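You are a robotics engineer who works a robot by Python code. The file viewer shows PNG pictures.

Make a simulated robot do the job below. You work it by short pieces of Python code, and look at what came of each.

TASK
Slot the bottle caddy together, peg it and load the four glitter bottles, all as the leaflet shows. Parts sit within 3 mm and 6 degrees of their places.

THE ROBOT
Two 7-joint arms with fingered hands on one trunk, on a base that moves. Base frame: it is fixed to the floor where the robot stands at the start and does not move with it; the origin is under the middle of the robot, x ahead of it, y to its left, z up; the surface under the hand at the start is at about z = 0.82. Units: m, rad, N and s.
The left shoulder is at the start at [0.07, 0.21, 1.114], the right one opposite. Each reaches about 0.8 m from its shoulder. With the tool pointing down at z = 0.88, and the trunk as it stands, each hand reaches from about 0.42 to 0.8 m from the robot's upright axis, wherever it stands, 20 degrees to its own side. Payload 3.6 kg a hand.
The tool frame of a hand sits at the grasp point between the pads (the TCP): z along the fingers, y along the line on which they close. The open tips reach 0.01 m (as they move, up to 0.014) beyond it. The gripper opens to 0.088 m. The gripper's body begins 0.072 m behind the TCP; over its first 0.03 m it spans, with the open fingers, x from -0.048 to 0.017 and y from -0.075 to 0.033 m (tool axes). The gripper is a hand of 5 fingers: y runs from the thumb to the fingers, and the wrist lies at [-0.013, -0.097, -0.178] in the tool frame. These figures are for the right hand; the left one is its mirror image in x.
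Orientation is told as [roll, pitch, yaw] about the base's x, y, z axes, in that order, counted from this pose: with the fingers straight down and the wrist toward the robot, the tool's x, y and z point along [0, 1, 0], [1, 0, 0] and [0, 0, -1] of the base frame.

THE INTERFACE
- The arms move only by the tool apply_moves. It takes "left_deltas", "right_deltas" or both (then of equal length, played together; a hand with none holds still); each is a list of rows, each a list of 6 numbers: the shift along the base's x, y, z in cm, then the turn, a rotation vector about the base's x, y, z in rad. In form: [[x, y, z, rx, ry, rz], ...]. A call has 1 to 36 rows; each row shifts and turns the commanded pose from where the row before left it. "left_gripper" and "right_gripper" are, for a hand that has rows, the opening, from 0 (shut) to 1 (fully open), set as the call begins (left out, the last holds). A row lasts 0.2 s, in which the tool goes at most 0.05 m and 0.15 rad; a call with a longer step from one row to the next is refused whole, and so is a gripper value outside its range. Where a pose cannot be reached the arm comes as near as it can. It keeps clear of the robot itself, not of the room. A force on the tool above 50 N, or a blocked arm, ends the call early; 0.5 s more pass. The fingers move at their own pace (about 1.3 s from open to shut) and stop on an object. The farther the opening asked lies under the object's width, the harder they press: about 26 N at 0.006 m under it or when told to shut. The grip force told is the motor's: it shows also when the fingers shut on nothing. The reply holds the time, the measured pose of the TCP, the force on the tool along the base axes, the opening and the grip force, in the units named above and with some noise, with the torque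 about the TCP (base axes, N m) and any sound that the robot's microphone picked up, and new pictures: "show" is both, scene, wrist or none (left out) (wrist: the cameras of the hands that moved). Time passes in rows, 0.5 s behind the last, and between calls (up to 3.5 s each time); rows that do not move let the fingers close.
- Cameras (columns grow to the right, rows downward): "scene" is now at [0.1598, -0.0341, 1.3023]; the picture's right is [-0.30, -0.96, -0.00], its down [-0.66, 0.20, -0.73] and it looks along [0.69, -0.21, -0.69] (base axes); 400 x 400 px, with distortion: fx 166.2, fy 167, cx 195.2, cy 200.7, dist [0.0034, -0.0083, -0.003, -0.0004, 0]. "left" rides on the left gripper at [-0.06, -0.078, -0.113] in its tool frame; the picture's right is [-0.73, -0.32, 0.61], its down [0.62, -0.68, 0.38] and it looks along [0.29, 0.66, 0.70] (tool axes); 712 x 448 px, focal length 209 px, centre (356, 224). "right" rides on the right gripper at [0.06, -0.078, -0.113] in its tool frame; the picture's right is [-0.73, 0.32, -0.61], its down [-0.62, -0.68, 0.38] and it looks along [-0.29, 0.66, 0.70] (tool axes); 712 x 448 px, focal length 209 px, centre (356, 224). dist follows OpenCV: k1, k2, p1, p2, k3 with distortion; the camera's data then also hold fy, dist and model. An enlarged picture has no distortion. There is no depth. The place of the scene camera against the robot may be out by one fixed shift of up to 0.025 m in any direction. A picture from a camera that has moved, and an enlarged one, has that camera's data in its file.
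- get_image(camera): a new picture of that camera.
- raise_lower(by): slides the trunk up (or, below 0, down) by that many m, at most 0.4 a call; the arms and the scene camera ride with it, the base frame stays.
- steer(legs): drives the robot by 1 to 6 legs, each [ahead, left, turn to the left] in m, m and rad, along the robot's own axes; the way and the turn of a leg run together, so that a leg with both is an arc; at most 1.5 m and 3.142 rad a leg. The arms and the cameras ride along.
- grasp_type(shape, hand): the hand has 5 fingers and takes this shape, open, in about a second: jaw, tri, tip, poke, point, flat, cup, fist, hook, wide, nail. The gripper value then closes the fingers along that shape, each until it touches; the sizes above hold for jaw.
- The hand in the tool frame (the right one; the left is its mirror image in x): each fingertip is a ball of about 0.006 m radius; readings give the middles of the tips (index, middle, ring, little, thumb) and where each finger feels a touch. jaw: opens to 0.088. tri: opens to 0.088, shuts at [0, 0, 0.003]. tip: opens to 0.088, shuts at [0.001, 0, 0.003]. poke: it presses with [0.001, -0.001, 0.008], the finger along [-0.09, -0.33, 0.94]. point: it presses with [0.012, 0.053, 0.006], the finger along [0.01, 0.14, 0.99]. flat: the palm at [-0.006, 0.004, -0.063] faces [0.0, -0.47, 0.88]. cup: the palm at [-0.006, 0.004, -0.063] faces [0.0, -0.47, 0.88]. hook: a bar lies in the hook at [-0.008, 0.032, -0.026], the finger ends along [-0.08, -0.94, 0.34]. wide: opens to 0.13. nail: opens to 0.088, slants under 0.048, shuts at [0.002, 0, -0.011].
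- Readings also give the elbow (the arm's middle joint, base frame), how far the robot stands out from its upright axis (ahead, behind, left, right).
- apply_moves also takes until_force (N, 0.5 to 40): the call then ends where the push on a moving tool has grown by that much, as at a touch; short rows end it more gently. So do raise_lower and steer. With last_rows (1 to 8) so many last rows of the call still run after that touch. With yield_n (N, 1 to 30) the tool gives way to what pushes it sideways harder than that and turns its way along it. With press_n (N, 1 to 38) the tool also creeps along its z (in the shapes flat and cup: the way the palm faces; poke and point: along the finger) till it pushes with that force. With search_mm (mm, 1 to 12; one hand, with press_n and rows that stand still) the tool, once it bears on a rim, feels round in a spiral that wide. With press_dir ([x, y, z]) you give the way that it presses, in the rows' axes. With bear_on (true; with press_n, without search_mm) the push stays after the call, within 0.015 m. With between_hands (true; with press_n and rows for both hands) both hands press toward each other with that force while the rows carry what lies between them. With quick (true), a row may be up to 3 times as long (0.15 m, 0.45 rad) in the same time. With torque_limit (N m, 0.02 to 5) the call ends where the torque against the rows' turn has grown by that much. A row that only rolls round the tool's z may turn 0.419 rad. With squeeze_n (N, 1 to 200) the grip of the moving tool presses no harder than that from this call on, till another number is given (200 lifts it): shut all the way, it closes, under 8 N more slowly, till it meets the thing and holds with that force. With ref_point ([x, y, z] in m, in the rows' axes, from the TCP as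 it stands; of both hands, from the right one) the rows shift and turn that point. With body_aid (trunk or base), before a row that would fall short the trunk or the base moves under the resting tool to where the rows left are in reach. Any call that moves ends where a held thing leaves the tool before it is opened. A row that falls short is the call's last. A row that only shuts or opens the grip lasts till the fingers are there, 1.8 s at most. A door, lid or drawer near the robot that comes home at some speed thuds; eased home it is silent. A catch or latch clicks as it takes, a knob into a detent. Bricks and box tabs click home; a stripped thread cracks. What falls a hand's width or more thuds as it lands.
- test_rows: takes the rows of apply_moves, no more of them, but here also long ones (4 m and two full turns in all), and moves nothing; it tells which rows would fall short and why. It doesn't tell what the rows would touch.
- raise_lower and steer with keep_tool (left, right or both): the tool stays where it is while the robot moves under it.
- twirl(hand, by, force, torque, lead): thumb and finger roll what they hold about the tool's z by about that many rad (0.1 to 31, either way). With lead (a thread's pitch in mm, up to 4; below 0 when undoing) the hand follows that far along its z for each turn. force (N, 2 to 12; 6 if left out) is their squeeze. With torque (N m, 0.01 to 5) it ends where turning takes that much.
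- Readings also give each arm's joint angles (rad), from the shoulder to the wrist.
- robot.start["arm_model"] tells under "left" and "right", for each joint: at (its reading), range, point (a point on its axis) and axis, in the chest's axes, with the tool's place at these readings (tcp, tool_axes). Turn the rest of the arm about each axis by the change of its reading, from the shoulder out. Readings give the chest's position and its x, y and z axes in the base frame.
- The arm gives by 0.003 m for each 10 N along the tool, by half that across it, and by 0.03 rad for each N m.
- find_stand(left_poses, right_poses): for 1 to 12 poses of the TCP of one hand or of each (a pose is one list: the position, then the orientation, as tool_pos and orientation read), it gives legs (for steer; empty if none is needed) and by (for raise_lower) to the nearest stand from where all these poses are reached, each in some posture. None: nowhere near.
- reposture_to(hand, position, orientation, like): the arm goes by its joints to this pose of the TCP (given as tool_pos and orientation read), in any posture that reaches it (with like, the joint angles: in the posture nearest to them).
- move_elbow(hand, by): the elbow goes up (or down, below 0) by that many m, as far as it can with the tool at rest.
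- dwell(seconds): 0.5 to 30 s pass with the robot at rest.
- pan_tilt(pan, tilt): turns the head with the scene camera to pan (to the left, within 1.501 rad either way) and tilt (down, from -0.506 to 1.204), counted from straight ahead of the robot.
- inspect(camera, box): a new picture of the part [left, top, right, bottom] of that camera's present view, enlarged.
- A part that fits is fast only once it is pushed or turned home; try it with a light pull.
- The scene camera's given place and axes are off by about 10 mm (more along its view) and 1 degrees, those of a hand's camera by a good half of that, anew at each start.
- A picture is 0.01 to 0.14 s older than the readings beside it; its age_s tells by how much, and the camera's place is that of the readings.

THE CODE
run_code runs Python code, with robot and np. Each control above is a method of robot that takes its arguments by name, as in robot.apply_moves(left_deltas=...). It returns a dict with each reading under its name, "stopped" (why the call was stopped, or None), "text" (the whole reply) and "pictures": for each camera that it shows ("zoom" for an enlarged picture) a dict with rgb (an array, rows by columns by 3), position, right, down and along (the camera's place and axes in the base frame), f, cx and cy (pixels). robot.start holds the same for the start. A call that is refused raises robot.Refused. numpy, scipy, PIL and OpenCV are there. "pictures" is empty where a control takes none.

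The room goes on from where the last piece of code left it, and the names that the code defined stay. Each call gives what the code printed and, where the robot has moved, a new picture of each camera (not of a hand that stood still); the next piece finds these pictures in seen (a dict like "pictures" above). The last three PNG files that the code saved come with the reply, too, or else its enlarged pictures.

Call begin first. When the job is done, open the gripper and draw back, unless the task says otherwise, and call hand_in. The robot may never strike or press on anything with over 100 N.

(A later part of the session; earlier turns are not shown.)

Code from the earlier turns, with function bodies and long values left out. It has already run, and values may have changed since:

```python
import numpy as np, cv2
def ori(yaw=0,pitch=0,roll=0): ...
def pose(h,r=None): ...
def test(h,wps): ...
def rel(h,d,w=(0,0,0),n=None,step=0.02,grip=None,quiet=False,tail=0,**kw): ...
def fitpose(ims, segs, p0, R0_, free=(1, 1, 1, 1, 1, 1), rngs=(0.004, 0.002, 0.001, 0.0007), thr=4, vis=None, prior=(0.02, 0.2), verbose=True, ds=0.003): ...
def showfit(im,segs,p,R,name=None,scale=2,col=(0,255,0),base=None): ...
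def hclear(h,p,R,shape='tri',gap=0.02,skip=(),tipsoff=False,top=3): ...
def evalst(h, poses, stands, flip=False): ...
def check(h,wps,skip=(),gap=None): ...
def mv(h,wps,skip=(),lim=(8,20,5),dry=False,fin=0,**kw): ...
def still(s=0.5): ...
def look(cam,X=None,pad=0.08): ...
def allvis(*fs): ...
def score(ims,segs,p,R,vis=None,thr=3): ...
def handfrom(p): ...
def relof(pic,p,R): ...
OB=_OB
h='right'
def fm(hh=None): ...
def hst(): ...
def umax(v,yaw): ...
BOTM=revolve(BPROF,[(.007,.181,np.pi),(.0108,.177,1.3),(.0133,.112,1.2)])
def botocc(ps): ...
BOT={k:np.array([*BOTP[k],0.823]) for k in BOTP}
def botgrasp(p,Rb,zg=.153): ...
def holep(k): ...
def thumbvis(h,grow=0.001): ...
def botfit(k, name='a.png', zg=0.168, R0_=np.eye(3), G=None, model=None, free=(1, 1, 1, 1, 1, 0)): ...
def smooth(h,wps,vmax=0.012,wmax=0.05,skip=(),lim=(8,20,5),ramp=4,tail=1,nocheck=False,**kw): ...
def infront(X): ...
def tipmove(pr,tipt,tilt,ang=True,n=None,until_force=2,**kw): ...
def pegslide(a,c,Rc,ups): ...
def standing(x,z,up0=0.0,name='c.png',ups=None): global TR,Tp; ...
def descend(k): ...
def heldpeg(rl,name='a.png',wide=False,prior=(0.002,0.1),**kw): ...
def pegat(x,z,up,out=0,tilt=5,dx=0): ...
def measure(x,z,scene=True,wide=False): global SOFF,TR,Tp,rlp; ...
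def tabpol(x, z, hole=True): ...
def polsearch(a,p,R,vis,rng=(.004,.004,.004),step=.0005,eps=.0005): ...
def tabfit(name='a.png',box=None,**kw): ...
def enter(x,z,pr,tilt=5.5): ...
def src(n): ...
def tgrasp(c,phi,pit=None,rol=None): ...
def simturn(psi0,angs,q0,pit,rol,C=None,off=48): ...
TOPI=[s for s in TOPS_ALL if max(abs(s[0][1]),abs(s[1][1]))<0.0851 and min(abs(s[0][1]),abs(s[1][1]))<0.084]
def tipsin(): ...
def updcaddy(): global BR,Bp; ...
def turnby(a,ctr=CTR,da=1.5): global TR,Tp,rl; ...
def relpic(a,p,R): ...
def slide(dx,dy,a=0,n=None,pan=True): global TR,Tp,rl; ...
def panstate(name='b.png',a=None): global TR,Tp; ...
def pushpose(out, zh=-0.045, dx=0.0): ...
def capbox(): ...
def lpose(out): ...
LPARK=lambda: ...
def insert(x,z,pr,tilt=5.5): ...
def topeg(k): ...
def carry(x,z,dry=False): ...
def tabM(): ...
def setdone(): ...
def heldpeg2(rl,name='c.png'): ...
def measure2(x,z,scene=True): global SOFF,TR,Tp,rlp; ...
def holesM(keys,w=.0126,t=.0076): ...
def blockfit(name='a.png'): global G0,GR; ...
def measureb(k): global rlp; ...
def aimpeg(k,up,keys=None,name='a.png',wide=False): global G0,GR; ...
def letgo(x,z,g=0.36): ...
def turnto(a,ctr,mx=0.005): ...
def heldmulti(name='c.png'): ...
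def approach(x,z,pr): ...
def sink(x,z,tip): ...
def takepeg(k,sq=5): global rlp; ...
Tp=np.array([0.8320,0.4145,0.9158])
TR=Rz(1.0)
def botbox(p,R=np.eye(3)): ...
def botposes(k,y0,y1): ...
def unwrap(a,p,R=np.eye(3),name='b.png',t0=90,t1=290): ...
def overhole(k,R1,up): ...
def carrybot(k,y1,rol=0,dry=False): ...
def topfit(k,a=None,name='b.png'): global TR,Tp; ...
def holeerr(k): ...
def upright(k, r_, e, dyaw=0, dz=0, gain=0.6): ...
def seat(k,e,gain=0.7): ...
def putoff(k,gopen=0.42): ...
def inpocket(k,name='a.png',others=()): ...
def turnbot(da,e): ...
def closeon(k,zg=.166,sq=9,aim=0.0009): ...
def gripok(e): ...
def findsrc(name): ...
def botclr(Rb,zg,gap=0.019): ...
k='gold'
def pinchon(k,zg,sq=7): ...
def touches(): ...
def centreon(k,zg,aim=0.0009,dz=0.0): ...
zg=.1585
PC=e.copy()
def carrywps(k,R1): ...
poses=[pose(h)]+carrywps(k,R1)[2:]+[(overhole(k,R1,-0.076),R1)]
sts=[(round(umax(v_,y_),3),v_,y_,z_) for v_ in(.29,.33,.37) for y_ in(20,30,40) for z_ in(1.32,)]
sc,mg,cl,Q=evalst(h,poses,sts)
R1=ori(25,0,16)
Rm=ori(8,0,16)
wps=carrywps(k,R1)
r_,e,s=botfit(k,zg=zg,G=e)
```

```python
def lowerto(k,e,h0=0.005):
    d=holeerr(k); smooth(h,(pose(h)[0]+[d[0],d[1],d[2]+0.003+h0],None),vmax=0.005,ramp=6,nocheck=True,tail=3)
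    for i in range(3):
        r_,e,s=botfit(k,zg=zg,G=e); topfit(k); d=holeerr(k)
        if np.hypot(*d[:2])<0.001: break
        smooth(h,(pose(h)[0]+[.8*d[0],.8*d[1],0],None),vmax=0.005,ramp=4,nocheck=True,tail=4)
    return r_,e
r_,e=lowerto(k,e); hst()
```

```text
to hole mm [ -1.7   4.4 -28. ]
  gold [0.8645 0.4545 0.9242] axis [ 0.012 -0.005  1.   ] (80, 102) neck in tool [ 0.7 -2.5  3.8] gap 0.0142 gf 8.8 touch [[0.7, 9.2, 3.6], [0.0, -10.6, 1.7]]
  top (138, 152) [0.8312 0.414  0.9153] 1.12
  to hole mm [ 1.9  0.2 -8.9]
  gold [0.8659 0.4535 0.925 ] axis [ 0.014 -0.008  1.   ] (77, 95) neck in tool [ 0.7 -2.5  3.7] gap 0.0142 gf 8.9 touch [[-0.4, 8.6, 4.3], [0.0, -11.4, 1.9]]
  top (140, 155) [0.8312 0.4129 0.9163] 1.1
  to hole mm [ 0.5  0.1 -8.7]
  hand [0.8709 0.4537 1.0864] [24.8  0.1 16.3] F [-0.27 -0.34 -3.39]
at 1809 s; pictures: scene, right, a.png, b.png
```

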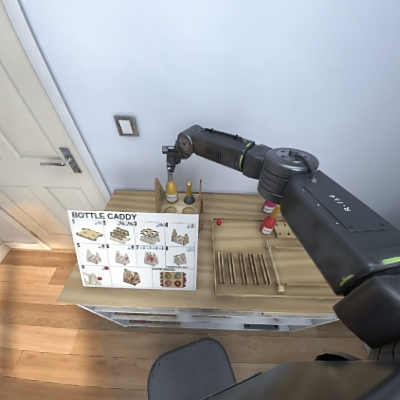

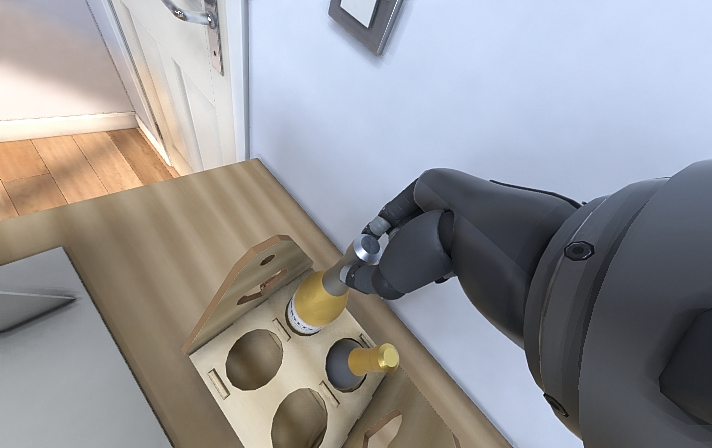

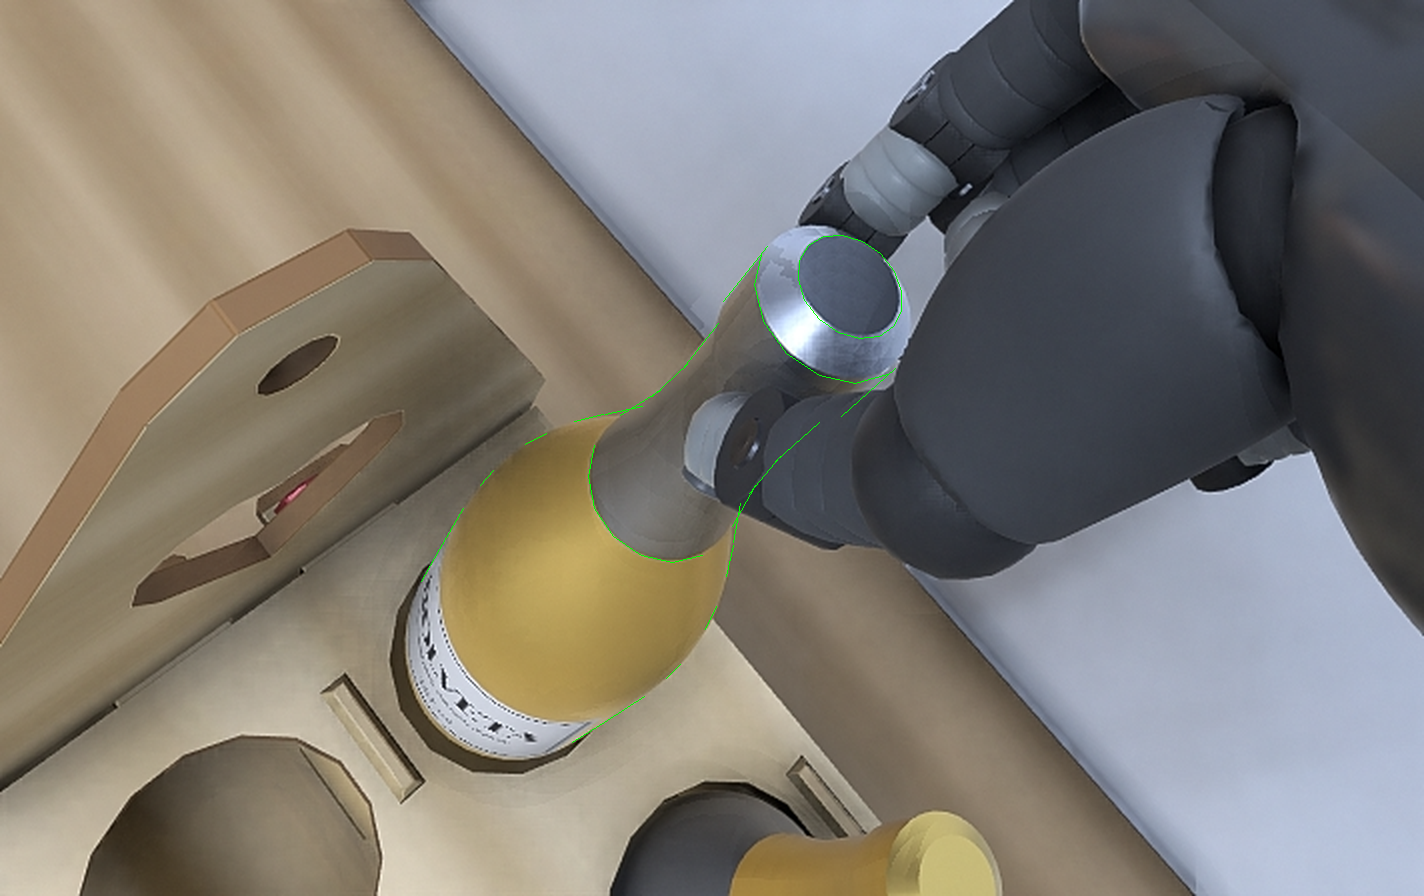

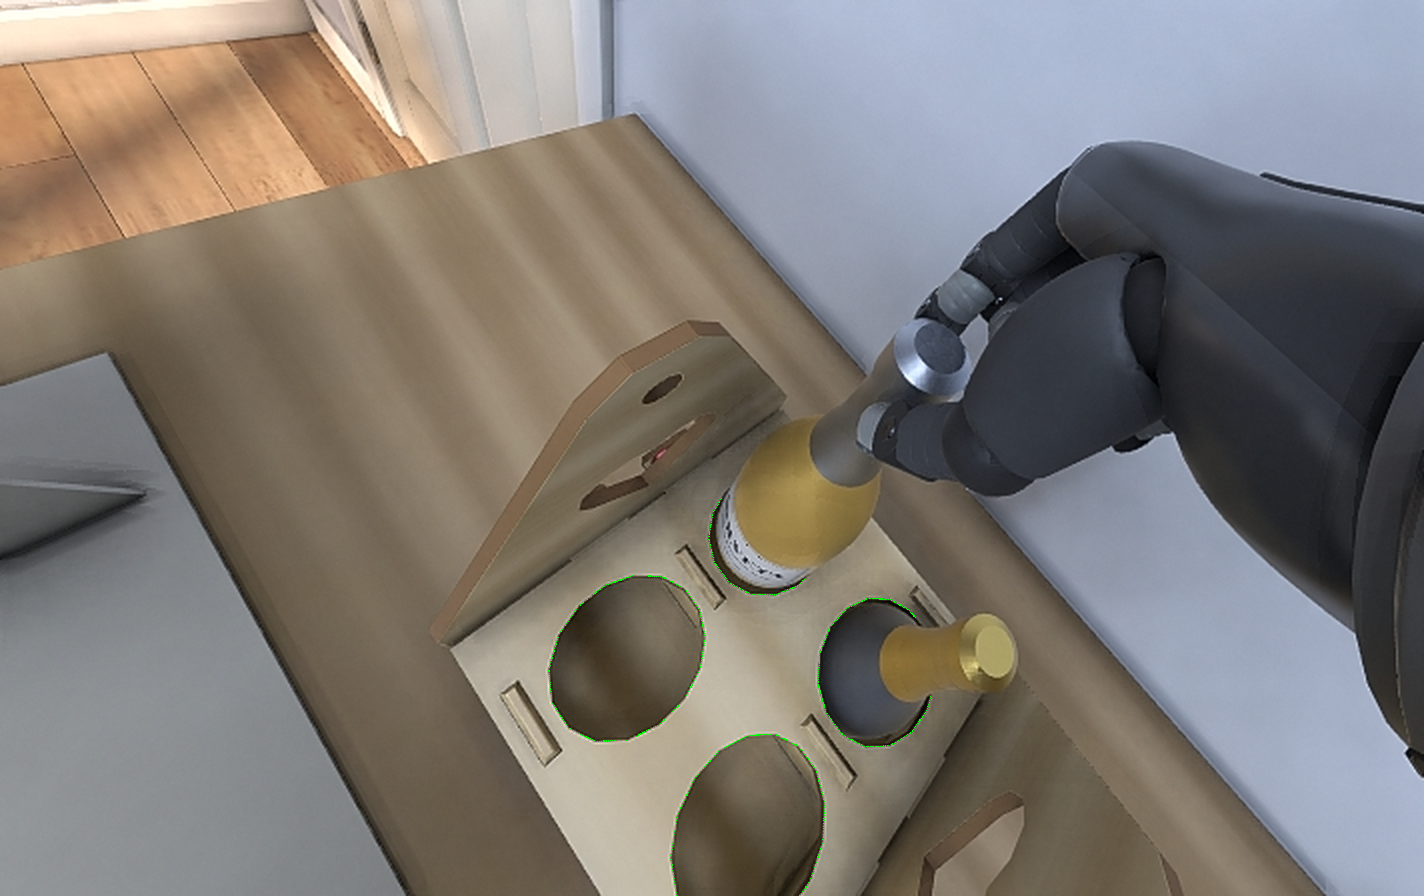

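```python
r=rel(h,[0,0,-0.025],n=14,tail=3,quiet=True,until_force=2.0); print(r['stopped']); still(0.5); hst(); print(fm())
r_,e,s=botfit(k,zg=zg,G=e); topfit(k); d=holeerr(k)
```

```text
None
  hand [0.872  0.4524 1.0608] [24.8  0.1 16.3] F [ 0.06  0.25 -3.41] 
[ 0.0645  0.2479 -3.41  ]
  gold [0.8668 0.4537 0.8966] axis [ 0.019 -0.006  1.   ] (86, 99) neck in tool [ 0.1 -1.6  5. ] gap 0.0142 gf 9.1 touch [[-0.3, 9.5, 4.1], [-0.1, -10.6, 2.2]]
  top (130, 154) [0.8314 0.4129 0.9141] 1.02
  to hole mm [-0.2 -0.1 17.5]
at 1814 s; pictures: scene, right, a.png, b.png
```

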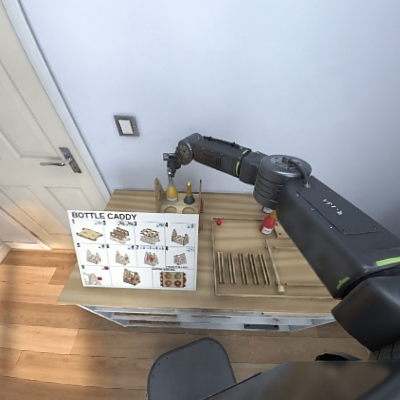

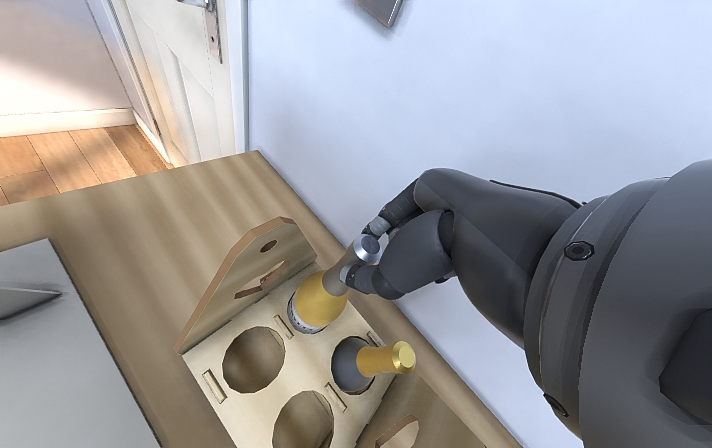

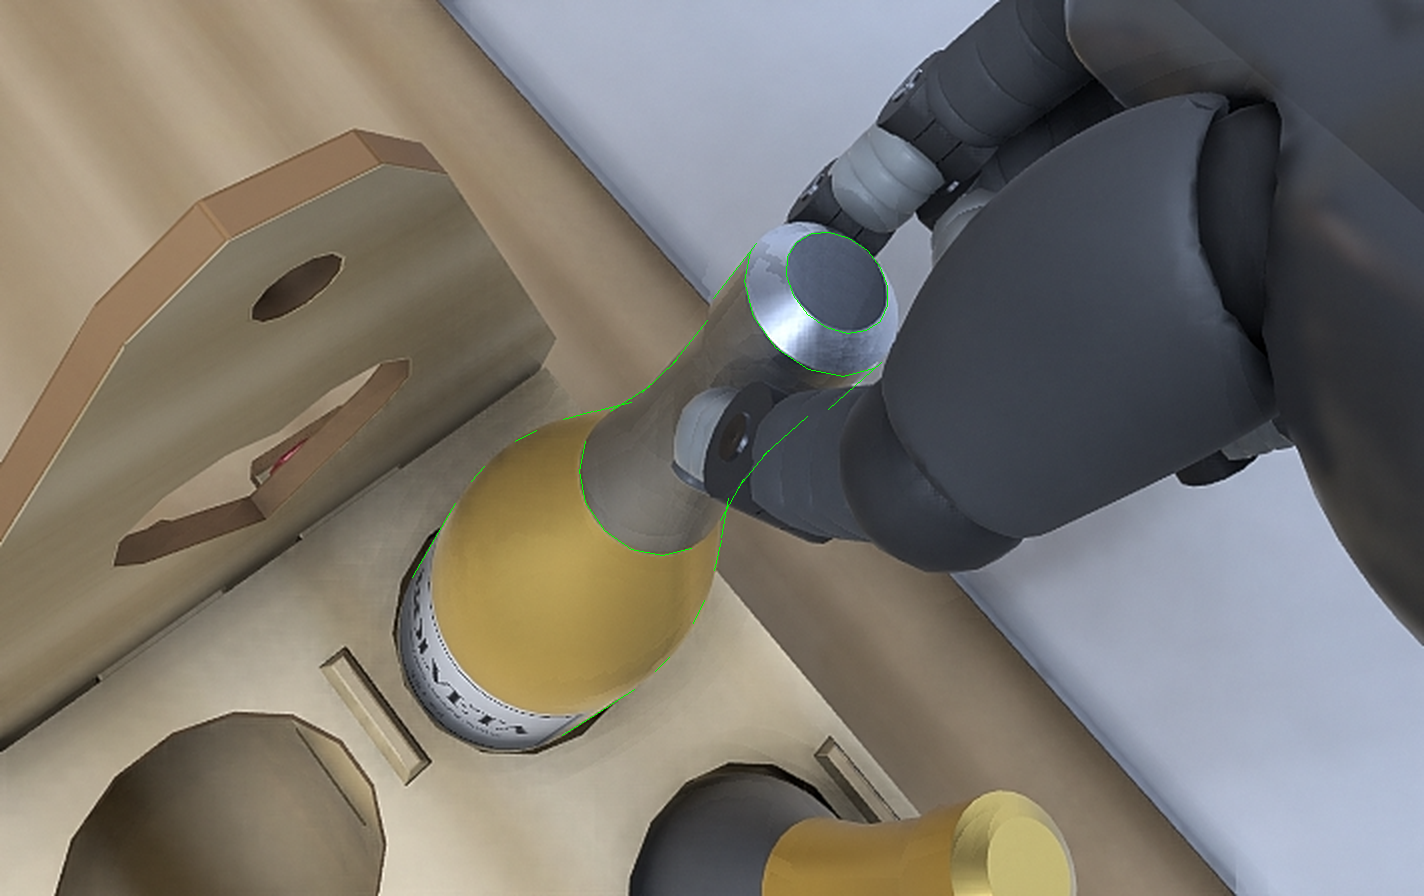

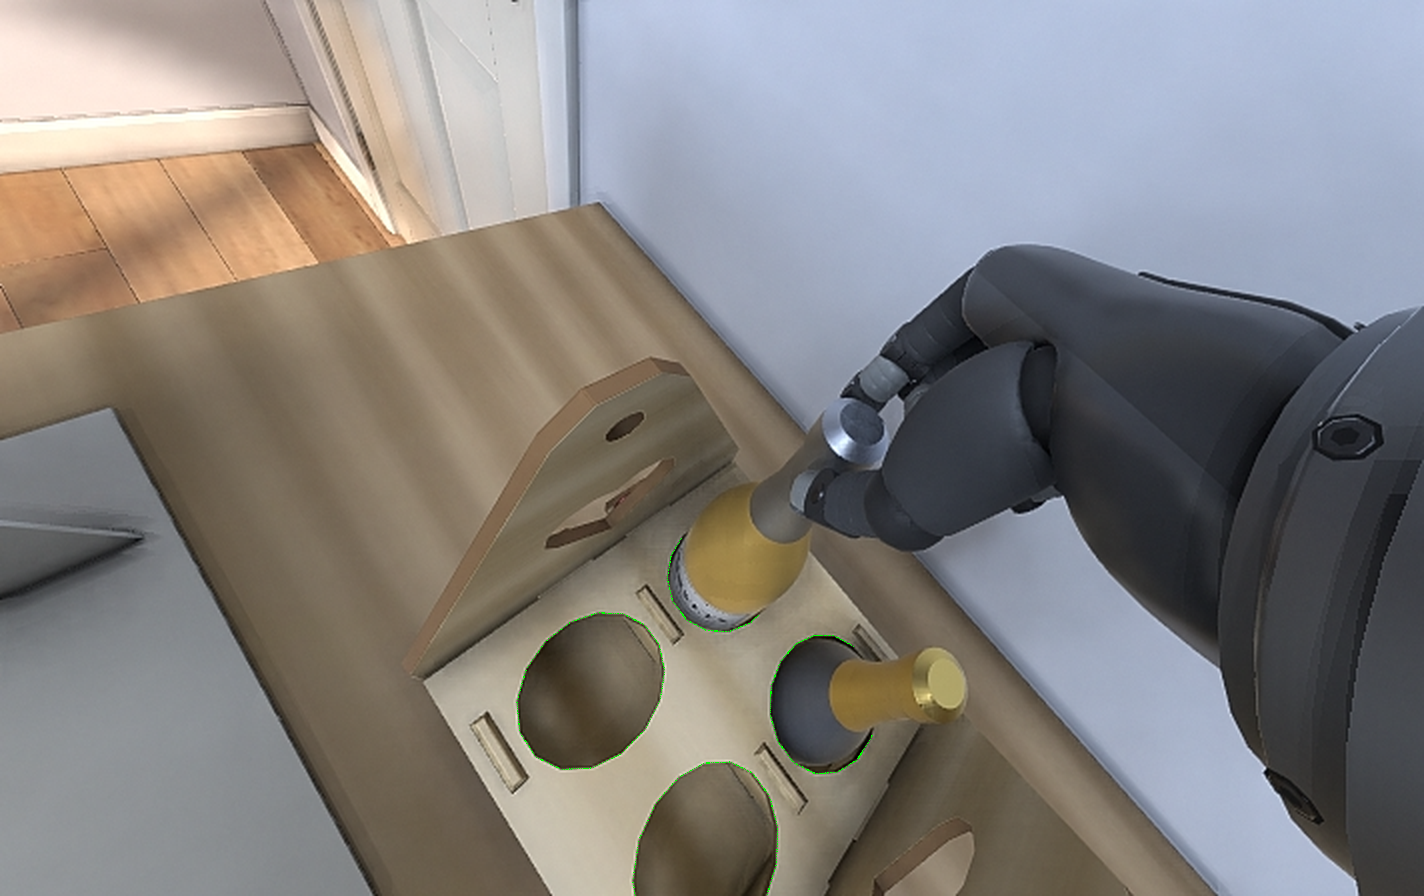

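```python
print(check(h,[(pose(h)[0]+[0,0,-0.056],None)]))
smooth(h,(pose(h)[0]+[-0.0005,0.0003,-0.035],None),vmax=0.004,ramp=5,nocheck=True,tail=3,until_force=2.0); hst()
r_,e,s=botfit(k,zg=zg,G=e); topfit(k); d=holeerr(k)
```

```text
{'hand': (31, 'EL', 23), 'arm': (65, 'ER'), 'held': (-50, 'caddy'), 'margin': 0.63, 'err': 0.0002, 'q': array([ 1.29,  0.25, -1.52,  0.67,  1.43, -0.64,  0.43])}
  hand [0.8715 0.4538 1.0269] [24.8  0.1 16.3] F [-0.38 -0.09 -3.3 ] 
  gold [0.8649 0.4556 0.863 ] axis [ 0.024 -0.001  1.   ] (74, 102) neck in tool [ 0.3 -1.7  4.9] gap 0.0142 gf 8.8 touch [[0.3, 8.3, 4.5], [0.1, -10.7, 2.2]]
Traceback (most recent call last):
  File "code344", line 3, in <module>
    r_,e,s=botfit(k,zg=zg,G=e); topfit(k); d=holeerr(k)
                                ~~~~~~^^^
  File "code314", line 5, in topfit
    p,R=fitpose([a],TOPI,Tp,TR,vis=vis,verbose=False,ds=0.002,rngs=(.005,.003,.0015,.001),free=(1,1,1,0,0,1),prior=(0.01,0.02)); s=score([a],TOPI,p,R,vis,3)
        ~~~~~~~^^^^^^^^^^^^^^^^^^^^^^^^^^^^^^^^^^^^^^^^^^^^^^^^^^^^^^^^^^^^^^^^^^^^^^^^^^^^^^^^^^^^^^^^^^^^^^^^^^^^^^^^^^^^^^^^
  File "code24", line 3, in corr
    c=CC[p['cam']] if c is None else c
         ~^^^^^^^
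TypeError: 'NoneType' object is not subscriptable
at 1817 s; pictures: scene, right, a.png
```

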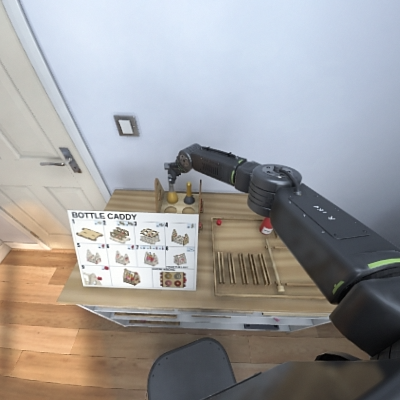

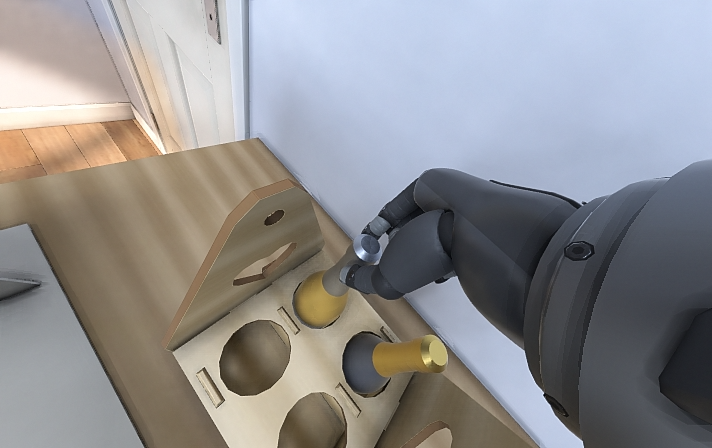

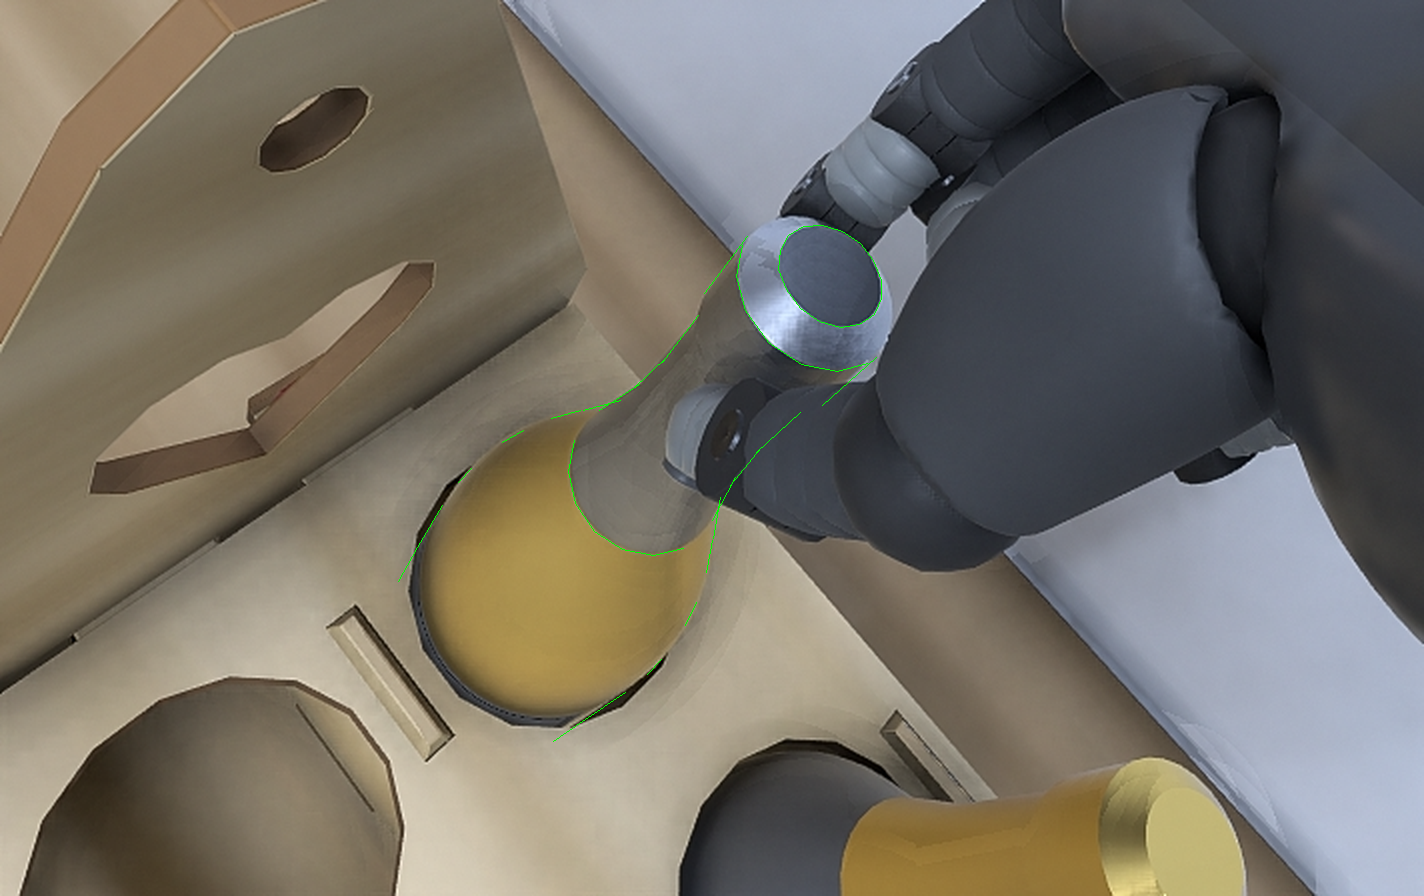

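```python
def botin(k,e,r_,name='a.png'):
    X=np.vstack([[Tp+TR@[x_,y_,0] for x_ in(-.06,.07) for y_ in(-.06,.075)],[pose(h)[0]+[dx,dy,.025] for dx in(-.02,.02) for dy in(-.02,.02)]])
    a=look(h,X,pad=0.02) or look(h)
    topfit(k,a,None); hp_,hR_=handfrom(a); p0=hp_+hR_@r_[0]; R0_=hR_@r_[1]
    vis=allvis(botocc([BOT[j] for j in BOT if j!=k]),thumbvis(h),lambda pc,X:X[:,2]>Tp[2]+0.006)
    p,R=fitpose([a],BOTM,p0,R0_,free=(1,1,1,1,1,1),vis=vis,thr=3,verbose=False,ds=0.0015,rngs=(.002,.001,.0007),prior=(0.003,0.02)); s=score([a],BOTM,p,R,vis,3)
    im=showfit(a,BOTM,p,R,name); showfit(a,TOPI,Tp,TR,name,base=im); BOT[k]=p
    print('  ',s,'axis',R[:,2].round(3),'foot off',(TR.T@(p-holep(k))*1000).round(1),'mid off',(TR.T@(p+R@[0,0,.08]-holep(k))*1000).round(1)[:2],'neck off',(TR.T@(p+R@[0,0,zg]-holep(k))*1000).round(1)[:2])
    return relof(a,p,R),R
r2,Rbot=botin(k,e,r_)
```

```text
top (125, 147) [0.8312 0.415  0.9153] 0.99
   (57, 68) axis [ 0.027 -0.004  1.   ] foot off [-1.6  0.4 19.3] mid off [0.5 0.1] neck off [ 2.6 -0.2]
at 1817 s; pictures: a.png
```

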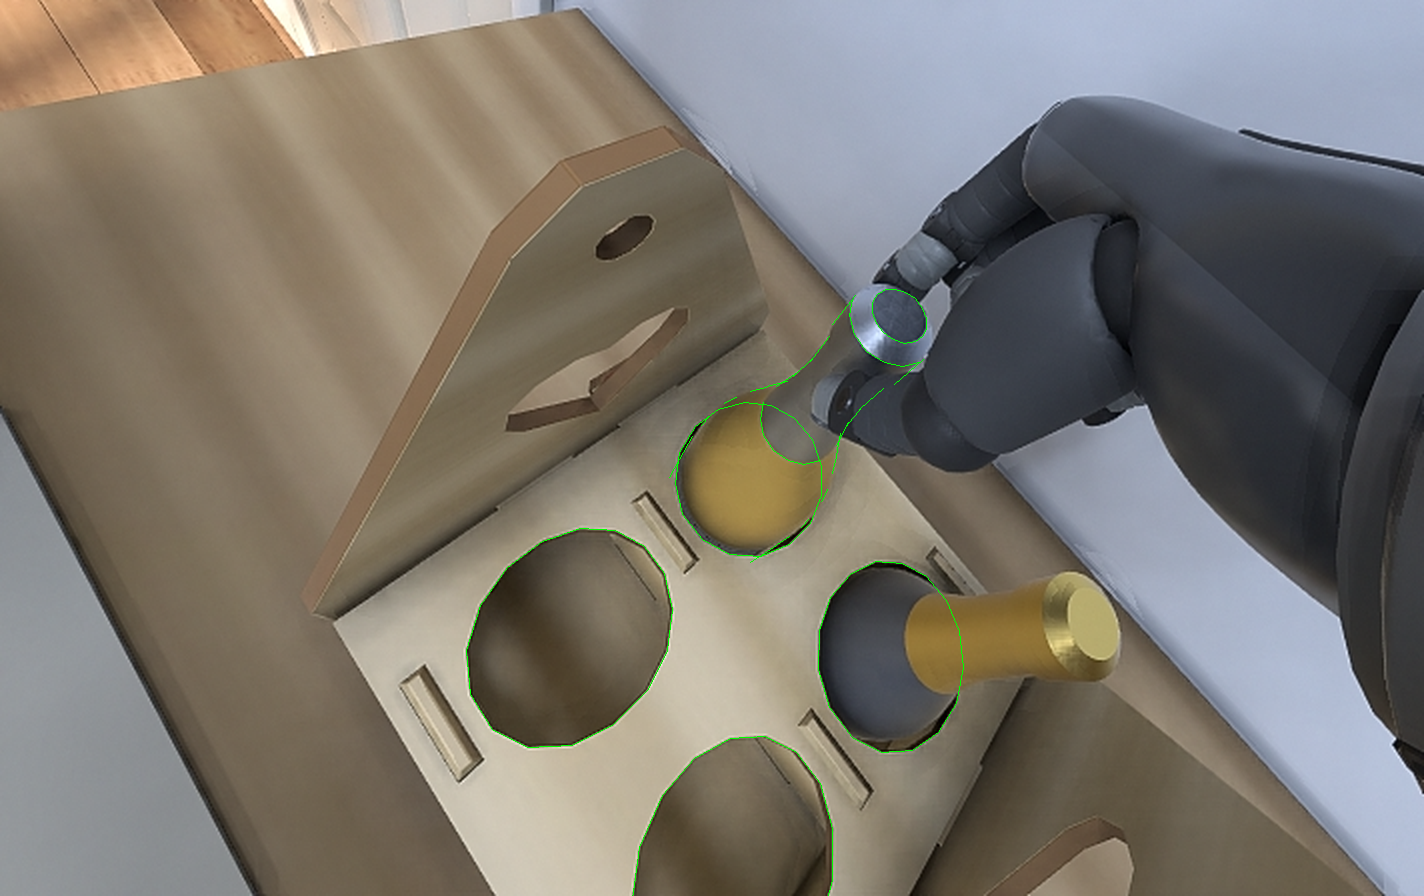

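```python
smooth(h,(pose(h)[0]+[0.0,0.0,-0.014],None),vmax=0.003,ramp=4,nocheck=True,tail=3,until_force=2.0); hst()
r2,Rbot=botin(k,e,r_)
r=rel(h,[0,0,-0.010],n=12,quiet=True,until_force=2.2); print(r['stopped']); still(0.5); hst(); print(touches())
r2,Rbot=botin(k,e,r_)
```

```text
hand [0.8711 0.4534 1.0108] [24.8  0.1 16.3] F [-0.07 -0.37 -3.12] 
  top (125, 148) [0.8319 0.4127 0.9155] 1.14
   (41, 54) axis [ 0.029 -0.009  1.   ] foot off [-3.1  1.3  5.7] mid off [-0.8  0.5] neck off [ 1.5 -0.2]
stopped in row 9 (right hand): the force on the tool changed by as much as was asked; the commanded pose now lies on the row's line, as far along as the tool got
  hand [0.8717 0.4519 1.0079] [24.8  0.1 16.3] F [-0.1   0.46 -1.68] 
[[-0.0002, 0.009, 0.0029], None, None, None, [0.0007, -0.0122, 0.0018]]
  top (142, 165) [0.831  0.4136 0.9155] 1.09
   (41, 55) axis [ 0.009 -0.003  1.   ] foot off [-0.  -0.3  3.1] mid off [ 0.7 -0.5] neck off [ 1.4 -0.8]
at 1822 s; pictures: scene, right, a.png
```

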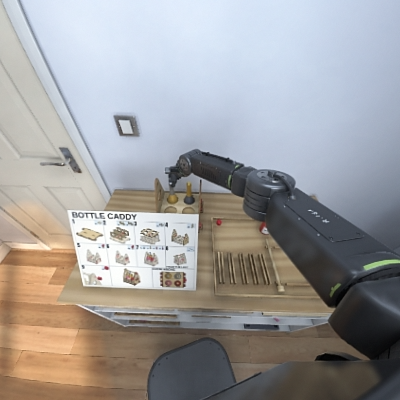

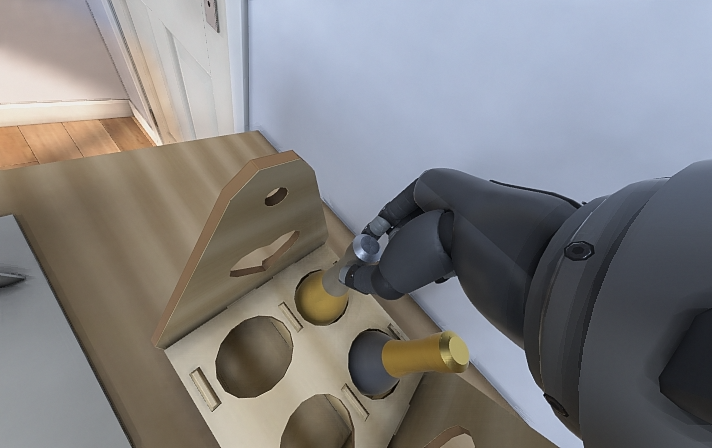

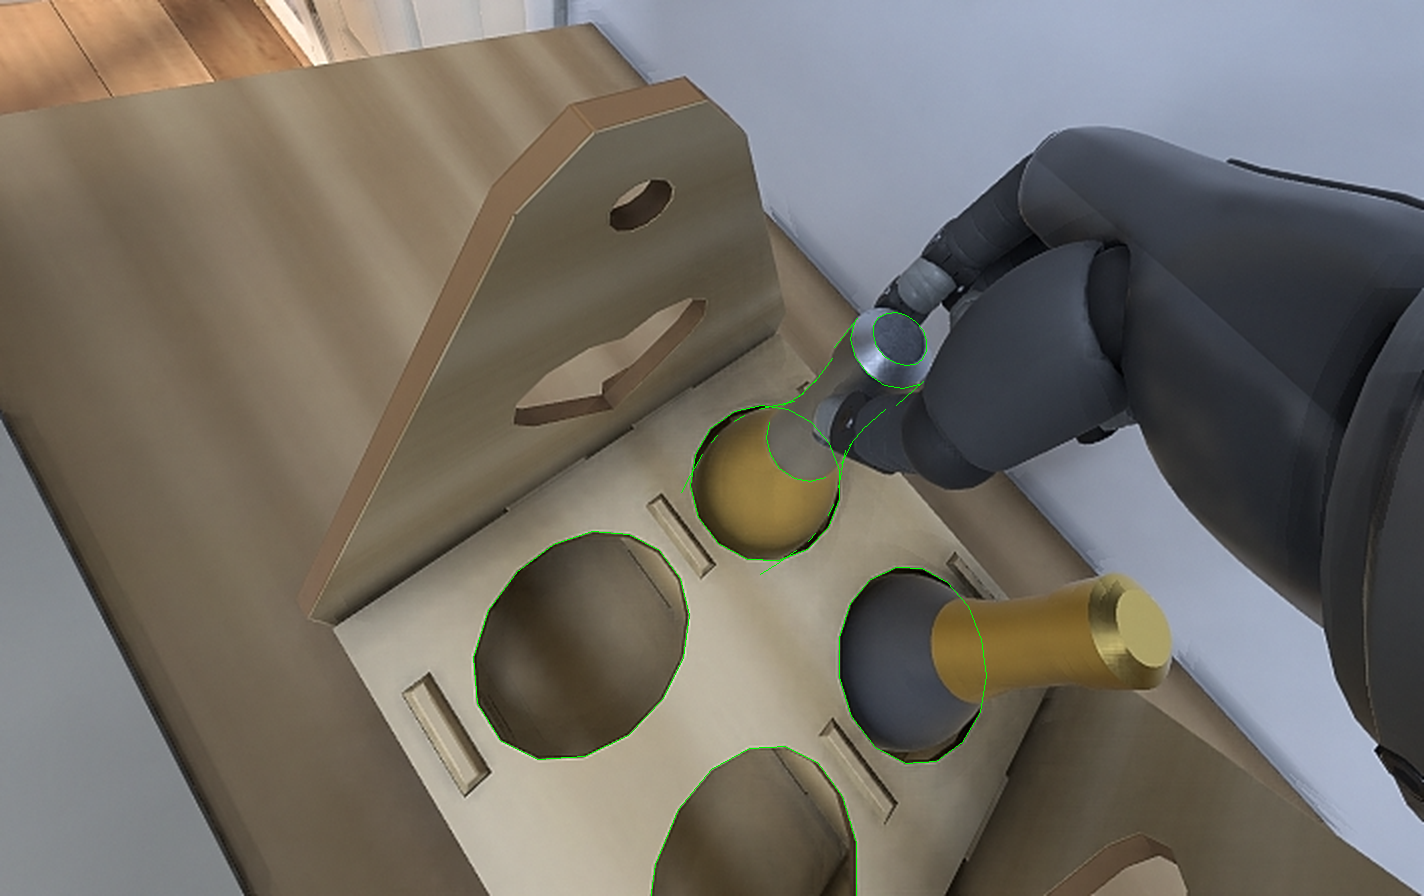

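```python
putoff(k,0.42); rel(h,[0,0,0.02],step=0.01,quiet=True); a=inpocket(k,others=('silver',))
```

```text
hand [0.8717 0.4519 1.0079] [24.8  0.1 16.3] F [-0.21 -0.   -2.13] 
  hand [0.8705 0.4528 1.0067] [24.8  0.1 16.3] F [-0.57 -0.13  0.41] 
  hand [0.8728 0.4527 1.008 ] [24.8  0.1 16.3] F [ 0.01 -0.18 -0.24] 
  hand [0.8719 0.4528 1.0369] [24.8  0.1 16.3] F [-0.77 -0.23 -0.1 ] 
  top (154, 174) [0.8315 0.4123 0.9169] 1.07
  gold (31, 60) off mm [ 0.8 -0.9  0. ] free fit [ 0.1 -0.7  2.9] [-0.005 -0.003  1.   ]
  silver (47, 84) off mm [-0.1  1.   0. ] free fit [-0.8  1.9  0.5] [ 0.003 -0.004  1.   ]
at 1830 s; pictures: scene, right, a.png
```

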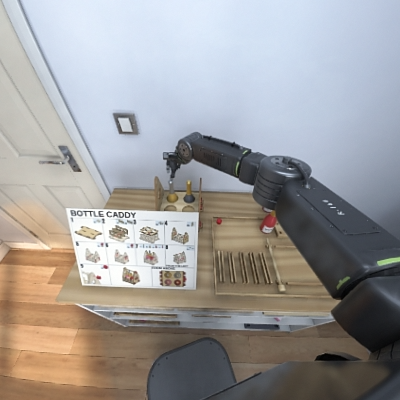

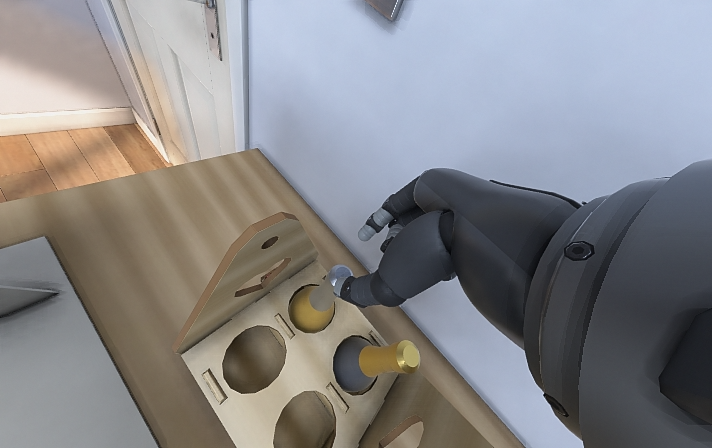

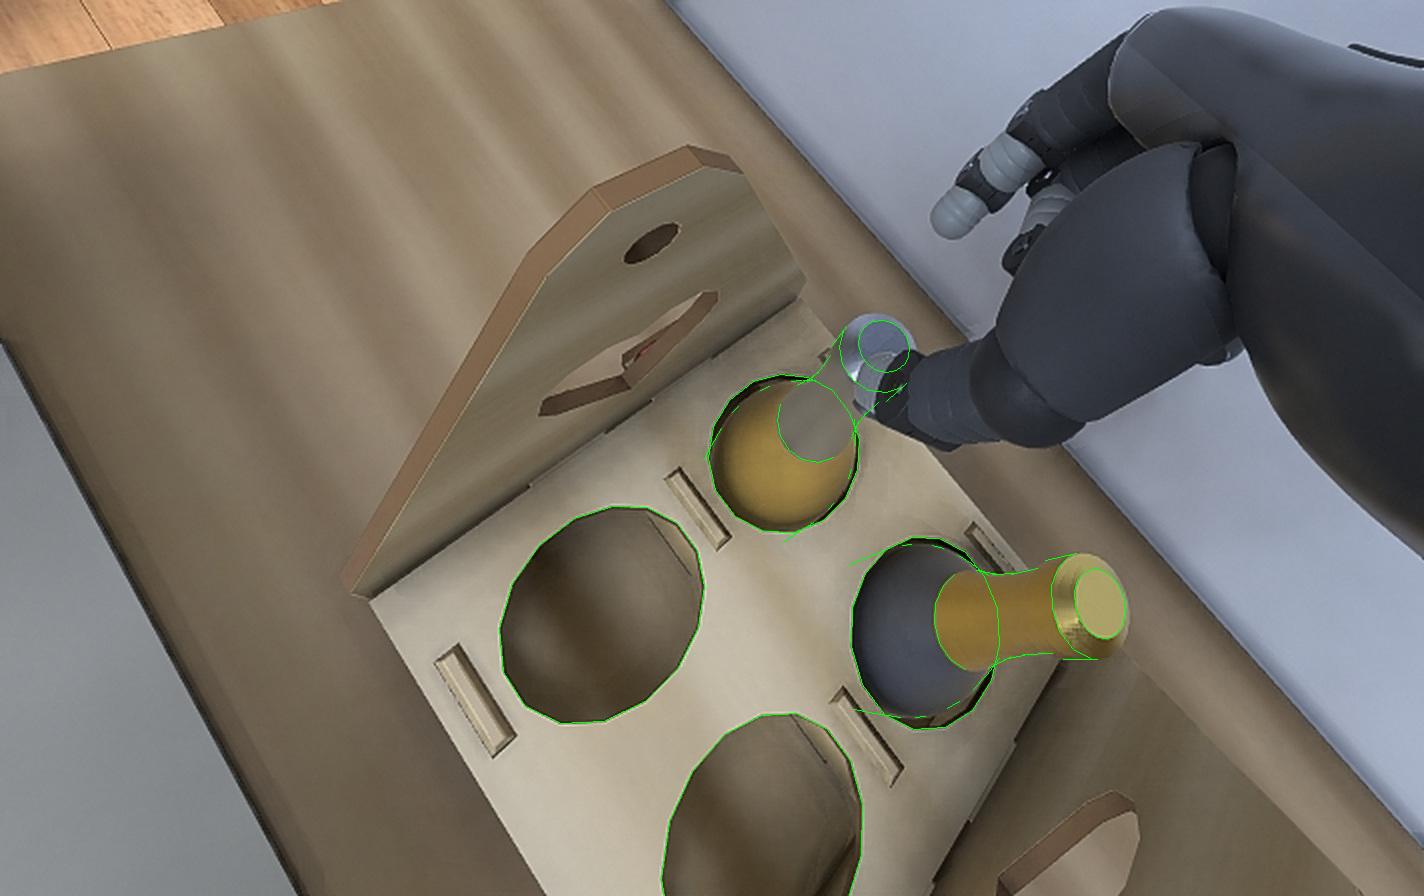

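```python
mv(h,(pose(h)[0]+[0,0,0.08],None),step=0.02)
PC=np.array([0.0011,-0.0025,0.0027])
def seatpose(k,R1): return holep(k)+[0,0,zg+0.002]-R1@PC
for kk in('red','pink'):
  for rol in(0,8,16):
    print(kk,rol,[(y_,)+hclear(h,seatpose(kk,ori(y_,0,rol)),ori(y_,0,rol),'tip',0.033)[0] for y_ in(-60,-40,-20,0,20,40,50,60,70,80,90,110)])
```

```text
check {'hand': (30, 'gold', 39), 'arm': (123, 'ER'), 'held': (999,), 'margin': 0.52, 'err': 0.0001, 'q': array([ 1.5 ,  0.36, -1.48,  0.9 ,  1.4 , -0.89,  0.57])} 
t=1830.9 stop=None baseT=(0.157,0.291,19.9) chest_z=1.3193
 right: p=[0.8709 0.4515 1.1353] ypr=[24.8  0.1 16.3] F=[-0.2 -0.4  0.1] M=[0.02 0.01 0.01] gap=0.0355 gf=0.1 el=[0.599 0.145 1.298] q=[ 1.49  0.36 -1.45  0.91  1.37 -0.9   0.58]
  | stops so far: 1
  arm clear (176, 'wall')
red 0 [(-60, 5, 'ER', 26), (-40, -1, 'ER', 31), (-20, -9, 'ER', 36), (0, -4, 'ER', 11), (20, 3, 'ER', 38), (40, 10, 'ER', 8), (50, 10, 'ER', 6), (60, 11, 'ER', 6), (70, 10, 'ER', 17), (80, 9, 'ER', 17), (90, 8, 'ER', 17), (110, 8, 'ER', 14)]
red 8 [(-60, 3, 'ER', 26), (-40, -3, 'ER', 31), (-20, -7, 'ER', 36), (0, -13, 'ER', 11), (20, -4, 'ER', 8), (40, 1, 'ER', 8), (50, 4, 'ER', 6), (60, 4, 'ER', 6), (70, 6, 'ER', 6), (80, 8, 'ER', 6), (90, 8, 'ER', 17), (110, 9, 'ER', 14)]
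red 16 [(-60, 2, 'ER', 26), (-40, -3, 'ER', 31), (-20, -8, 'ER', 30), (0, -11, 'ER', 11), (20, -13, 'ER', 8), (40, -9, 'ER', 8), (50, -3, 'ER', 8), (60, -2, 'ER', 6), (70, -2, 'ER', 6), (80, 1, 'ER', 6), (90, 7, 'ER', 14), (110, 11, 'ER', 17)]
pink 0 [(-60, 16, 'EL', 17), (-40, 24, 'EL', 17), (-20, 25, 'gold', 21), (0, 22, 'gold', 21), (20, 22, 'EL', 9), (40, 16, 'EL', 9), (50, 11, 'EL', 21), (60, 8, 'EL', 21), (70, 5, 'EL', 21), (80, 4, 'EL', 21), (90, 4, 'EL', 21), (110, -3, 'EL', 34)]
pink 8 [(-60, 17, 'EL', 17), (-40, 26, 'EL', 17), (-20, 25, 'gold', 22), (0, 22, 'gold', 21), (20, 24, 'gold', 21), (40, 18, 'EL', 22), (50, 13, 'EL', 21), (60, 9, 'EL', 21), (70, 6, 'EL', 21), (80, 4, 'EL', 21), (90, 3, 'EL', 21), (110, -5, 'EL', 34)]
pink 16 [(-60, 18, 'EL', 17), (-40, 26, 'EL', 39), (-20, 26, 'gold', 22), (0, 22, 'gold', 21), (20, 22, 'gold', 21), (40, 16, 'gold', 31), (50, 11, 'gold', 36), (60, 10, 'gold', 36), (70, 8, 'EL', 21), (80, 5, 'EL', 21), (90, 3, 'EL', 21), (110, -7, 'EL', 34)]
at 1831 s; pictures: scene, right
```

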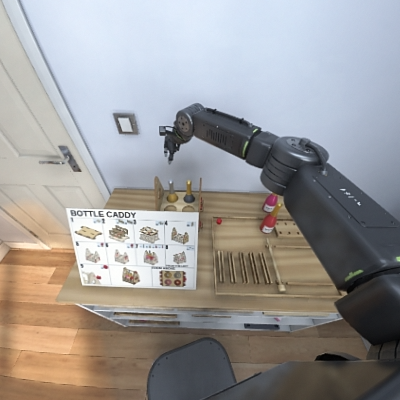

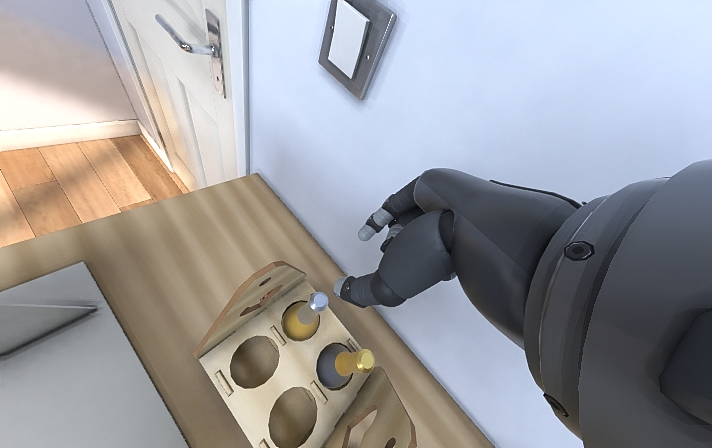

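```python
k='red'; zg=.161
def redposes(yp,y1,rol=0):
    Rb=ori(yp,0,rol); R1=ori(y1,0,rol); b=overhole('red',R1,0.025)
    return [(botgrasp(BOT['red'],Rb,zg),Rb),(np.array([0.77,0.14,1.05]),R1),(np.array([0.735,0.245,1.16]),R1),(np.array([0.735,0.37,1.16]),R1),(b,R1),(seatpose('red',R1),R1)]
keep=OB.pop('red')
sts=[(round(umax(v_,y_),3),v_,y_,z_) for v_ in(.15,.22,.29,.35) for y_ in(0,10,20) for z_ in(1.27,1.32,1.37)]
sc,mg,cl,Q=evalst(h,redposes(58,52),sts); OB['red']=keep
for i in np.argsort(-sc.min(1))[:10]: print(sts[i],mg[i].round(2),cl[i].round(2),Q[i][0].round(2))
i=sts.index((round(umax(.29,20),3),.29,20,1.32)); print(sts[i],mg[i].round(2),cl[i].round(2),Q[i].round(2))
for y_ in(45,50,55,60):
  for rol in(-3,0,3): print(y_,rol,hclear(h,seatpose('red',ori(y_,0,rol)),ori(y_,0,rol),'tip',0.033)[:3])
```

```text
(0.175, 0.29, 0, 1.27) [0.58 0.61 0.57 0.61 0.54 0.52] [0.19 0.26 0.26 0.22 0.18 0.08] [ 1.55  0.87 -1.9   1.18  2.27 -0.82 -1.03]
(0.173, 0.35, 0, 1.32) [0.49 0.58 0.52 0.58 0.63 0.61] [0.19 0.26 0.26 0.22 0.18 0.08] [ 1.36  0.84 -1.78  0.9   2.36 -0.92 -1.3 ]
(0.175, 0.29, 0, 1.32) [0.55 0.68 0.54 0.58 0.53 0.49] [0.19 0.26 0.26 0.22 0.18 0.08] [ 1.26  0.84 -1.55  1.09  2.05 -0.87 -1.03]
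(0.168, 0.22, 10, 1.37) [0.5  0.6  0.48 0.56 0.55 0.5 ] [0.19 0.26 0.26 0.22 0.18 0.08] [ 0.89  0.95 -1.17  1.25  1.74 -0.79 -0.82]
(0.173, 0.35, 0, 1.27) [0.47 0.56 0.54 0.59 0.54 0.53] [0.19 0.26 0.26 0.22 0.18 0.08] [ 1.53  0.89 -1.9   1.    2.38 -0.94 -1.22]
(0.168, 0.22, 10, 1.32) [0.44 0.55 0.48 0.58 0.59 0.55] [0.19 0.26 0.26 0.22 0.18 0.08] [ 1.54  1.01 -2.05  1.36  2.24 -0.57 -0.91]
(0.175, 0.29, 0, 1.37) [0.59 0.58 0.55 0.66 0.52 0.43] [0.19 0.26 0.26 0.22 0.18 0.08] [ 1.16  0.77 -1.53  0.96  2.09 -0.83 -1.15]
(0.168, 0.22, 10, 1.27) [0.41 0.54 0.5  0.55 0.56 0.55] [0.19 0.26 0.26 0.22 0.18 0.08] [ 1.72  1.04 -2.14  1.44  2.22 -0.63 -0.83]
(0.167, 0.29, 10, 1.37) [0.44 0.49 0.41 0.58 0.54 0.7 ] [0.19 0.26 0.26 0.22 0.18 0.08] [ 0.86  1.01 -1.1   1.11  1.89 -0.88 -1.07]
(0.165, 0.35, 10, 1.37) [0.43 0.39 0.4  0.49 0.54 0.7 ] [0.19 0.26 0.26 0.22 0.18 0.08] [ 0.87  1.01 -1.07  0.9   2.01 -0.99 -1.29]
(0.159, 0.29, 20, 1.32) [0.13 0.19 0.29 0.43 0.66 0.58] [0.19 0.26 0.26 0.22 0.18 0.08] [[ 1.74  1.32 -2.34  1.31  2.54 -0.65 -1.27]
 [ 1.89  1.26 -2.27  1.71  1.8  -0.54 -0.27]
 [ 1.29  1.15 -1.17  1.93  1.38 -1.11  0.21]
 [ 1.71  0.8  -1.71  1.78  1.36 -0.94  0.52]
 [ 1.67  0.69 -1.83  1.47  1.49 -0.76  0.3 ]
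 [ 1.17  0.65 -1.36  1.38  1.15 -0.84  0.2 ]]
45 -3 [(15, 'ER', 6), (28, 'silver', 31), (33, 'leaf', 3)]
45 0 [(13, 'ER', 6), (26, 'silver', 31), (39, 'leaf', 3)]
45 3 [(10, 'ER', 8), (24, 'silver', 31), (44, 'leaf', 3)]
50 -3 [(15, 'ER', 6), (29, 'silver', 36), (34, 'leaf', 3)]
50 0 [(13, 'ER', 6), (26, 'silver', 36), (40, 'leaf', 3)]
50 3 [(10, 'ER', 6), (24, 'silver', 36), (45, 'leaf', 3)]
55 -3 [(15, 'ER', 6), (29, 'silver', 36), (35, 'leaf', 3)]
55 0 [(13, 'ER', 6), (26, 'silver', 36), (41, 'leaf', 3)]
55 3 [(11, 'ER', 6), (23, 'silver', 36), (47, 'leaf', 3)]
60 -3 [(15, 'ER', 17), (30, 'silver', 36), (37, 'leaf', 3)]
60 0 [(13, 'ER', 6), (27, 'silver', 36), (43, 'leaf', 3)]
60 3 [(11, 'ER', 6), (24, 'silver', 36), (49, 'leaf', 3)]
at 1831 s; pictures: none, as the robot has not moved
```

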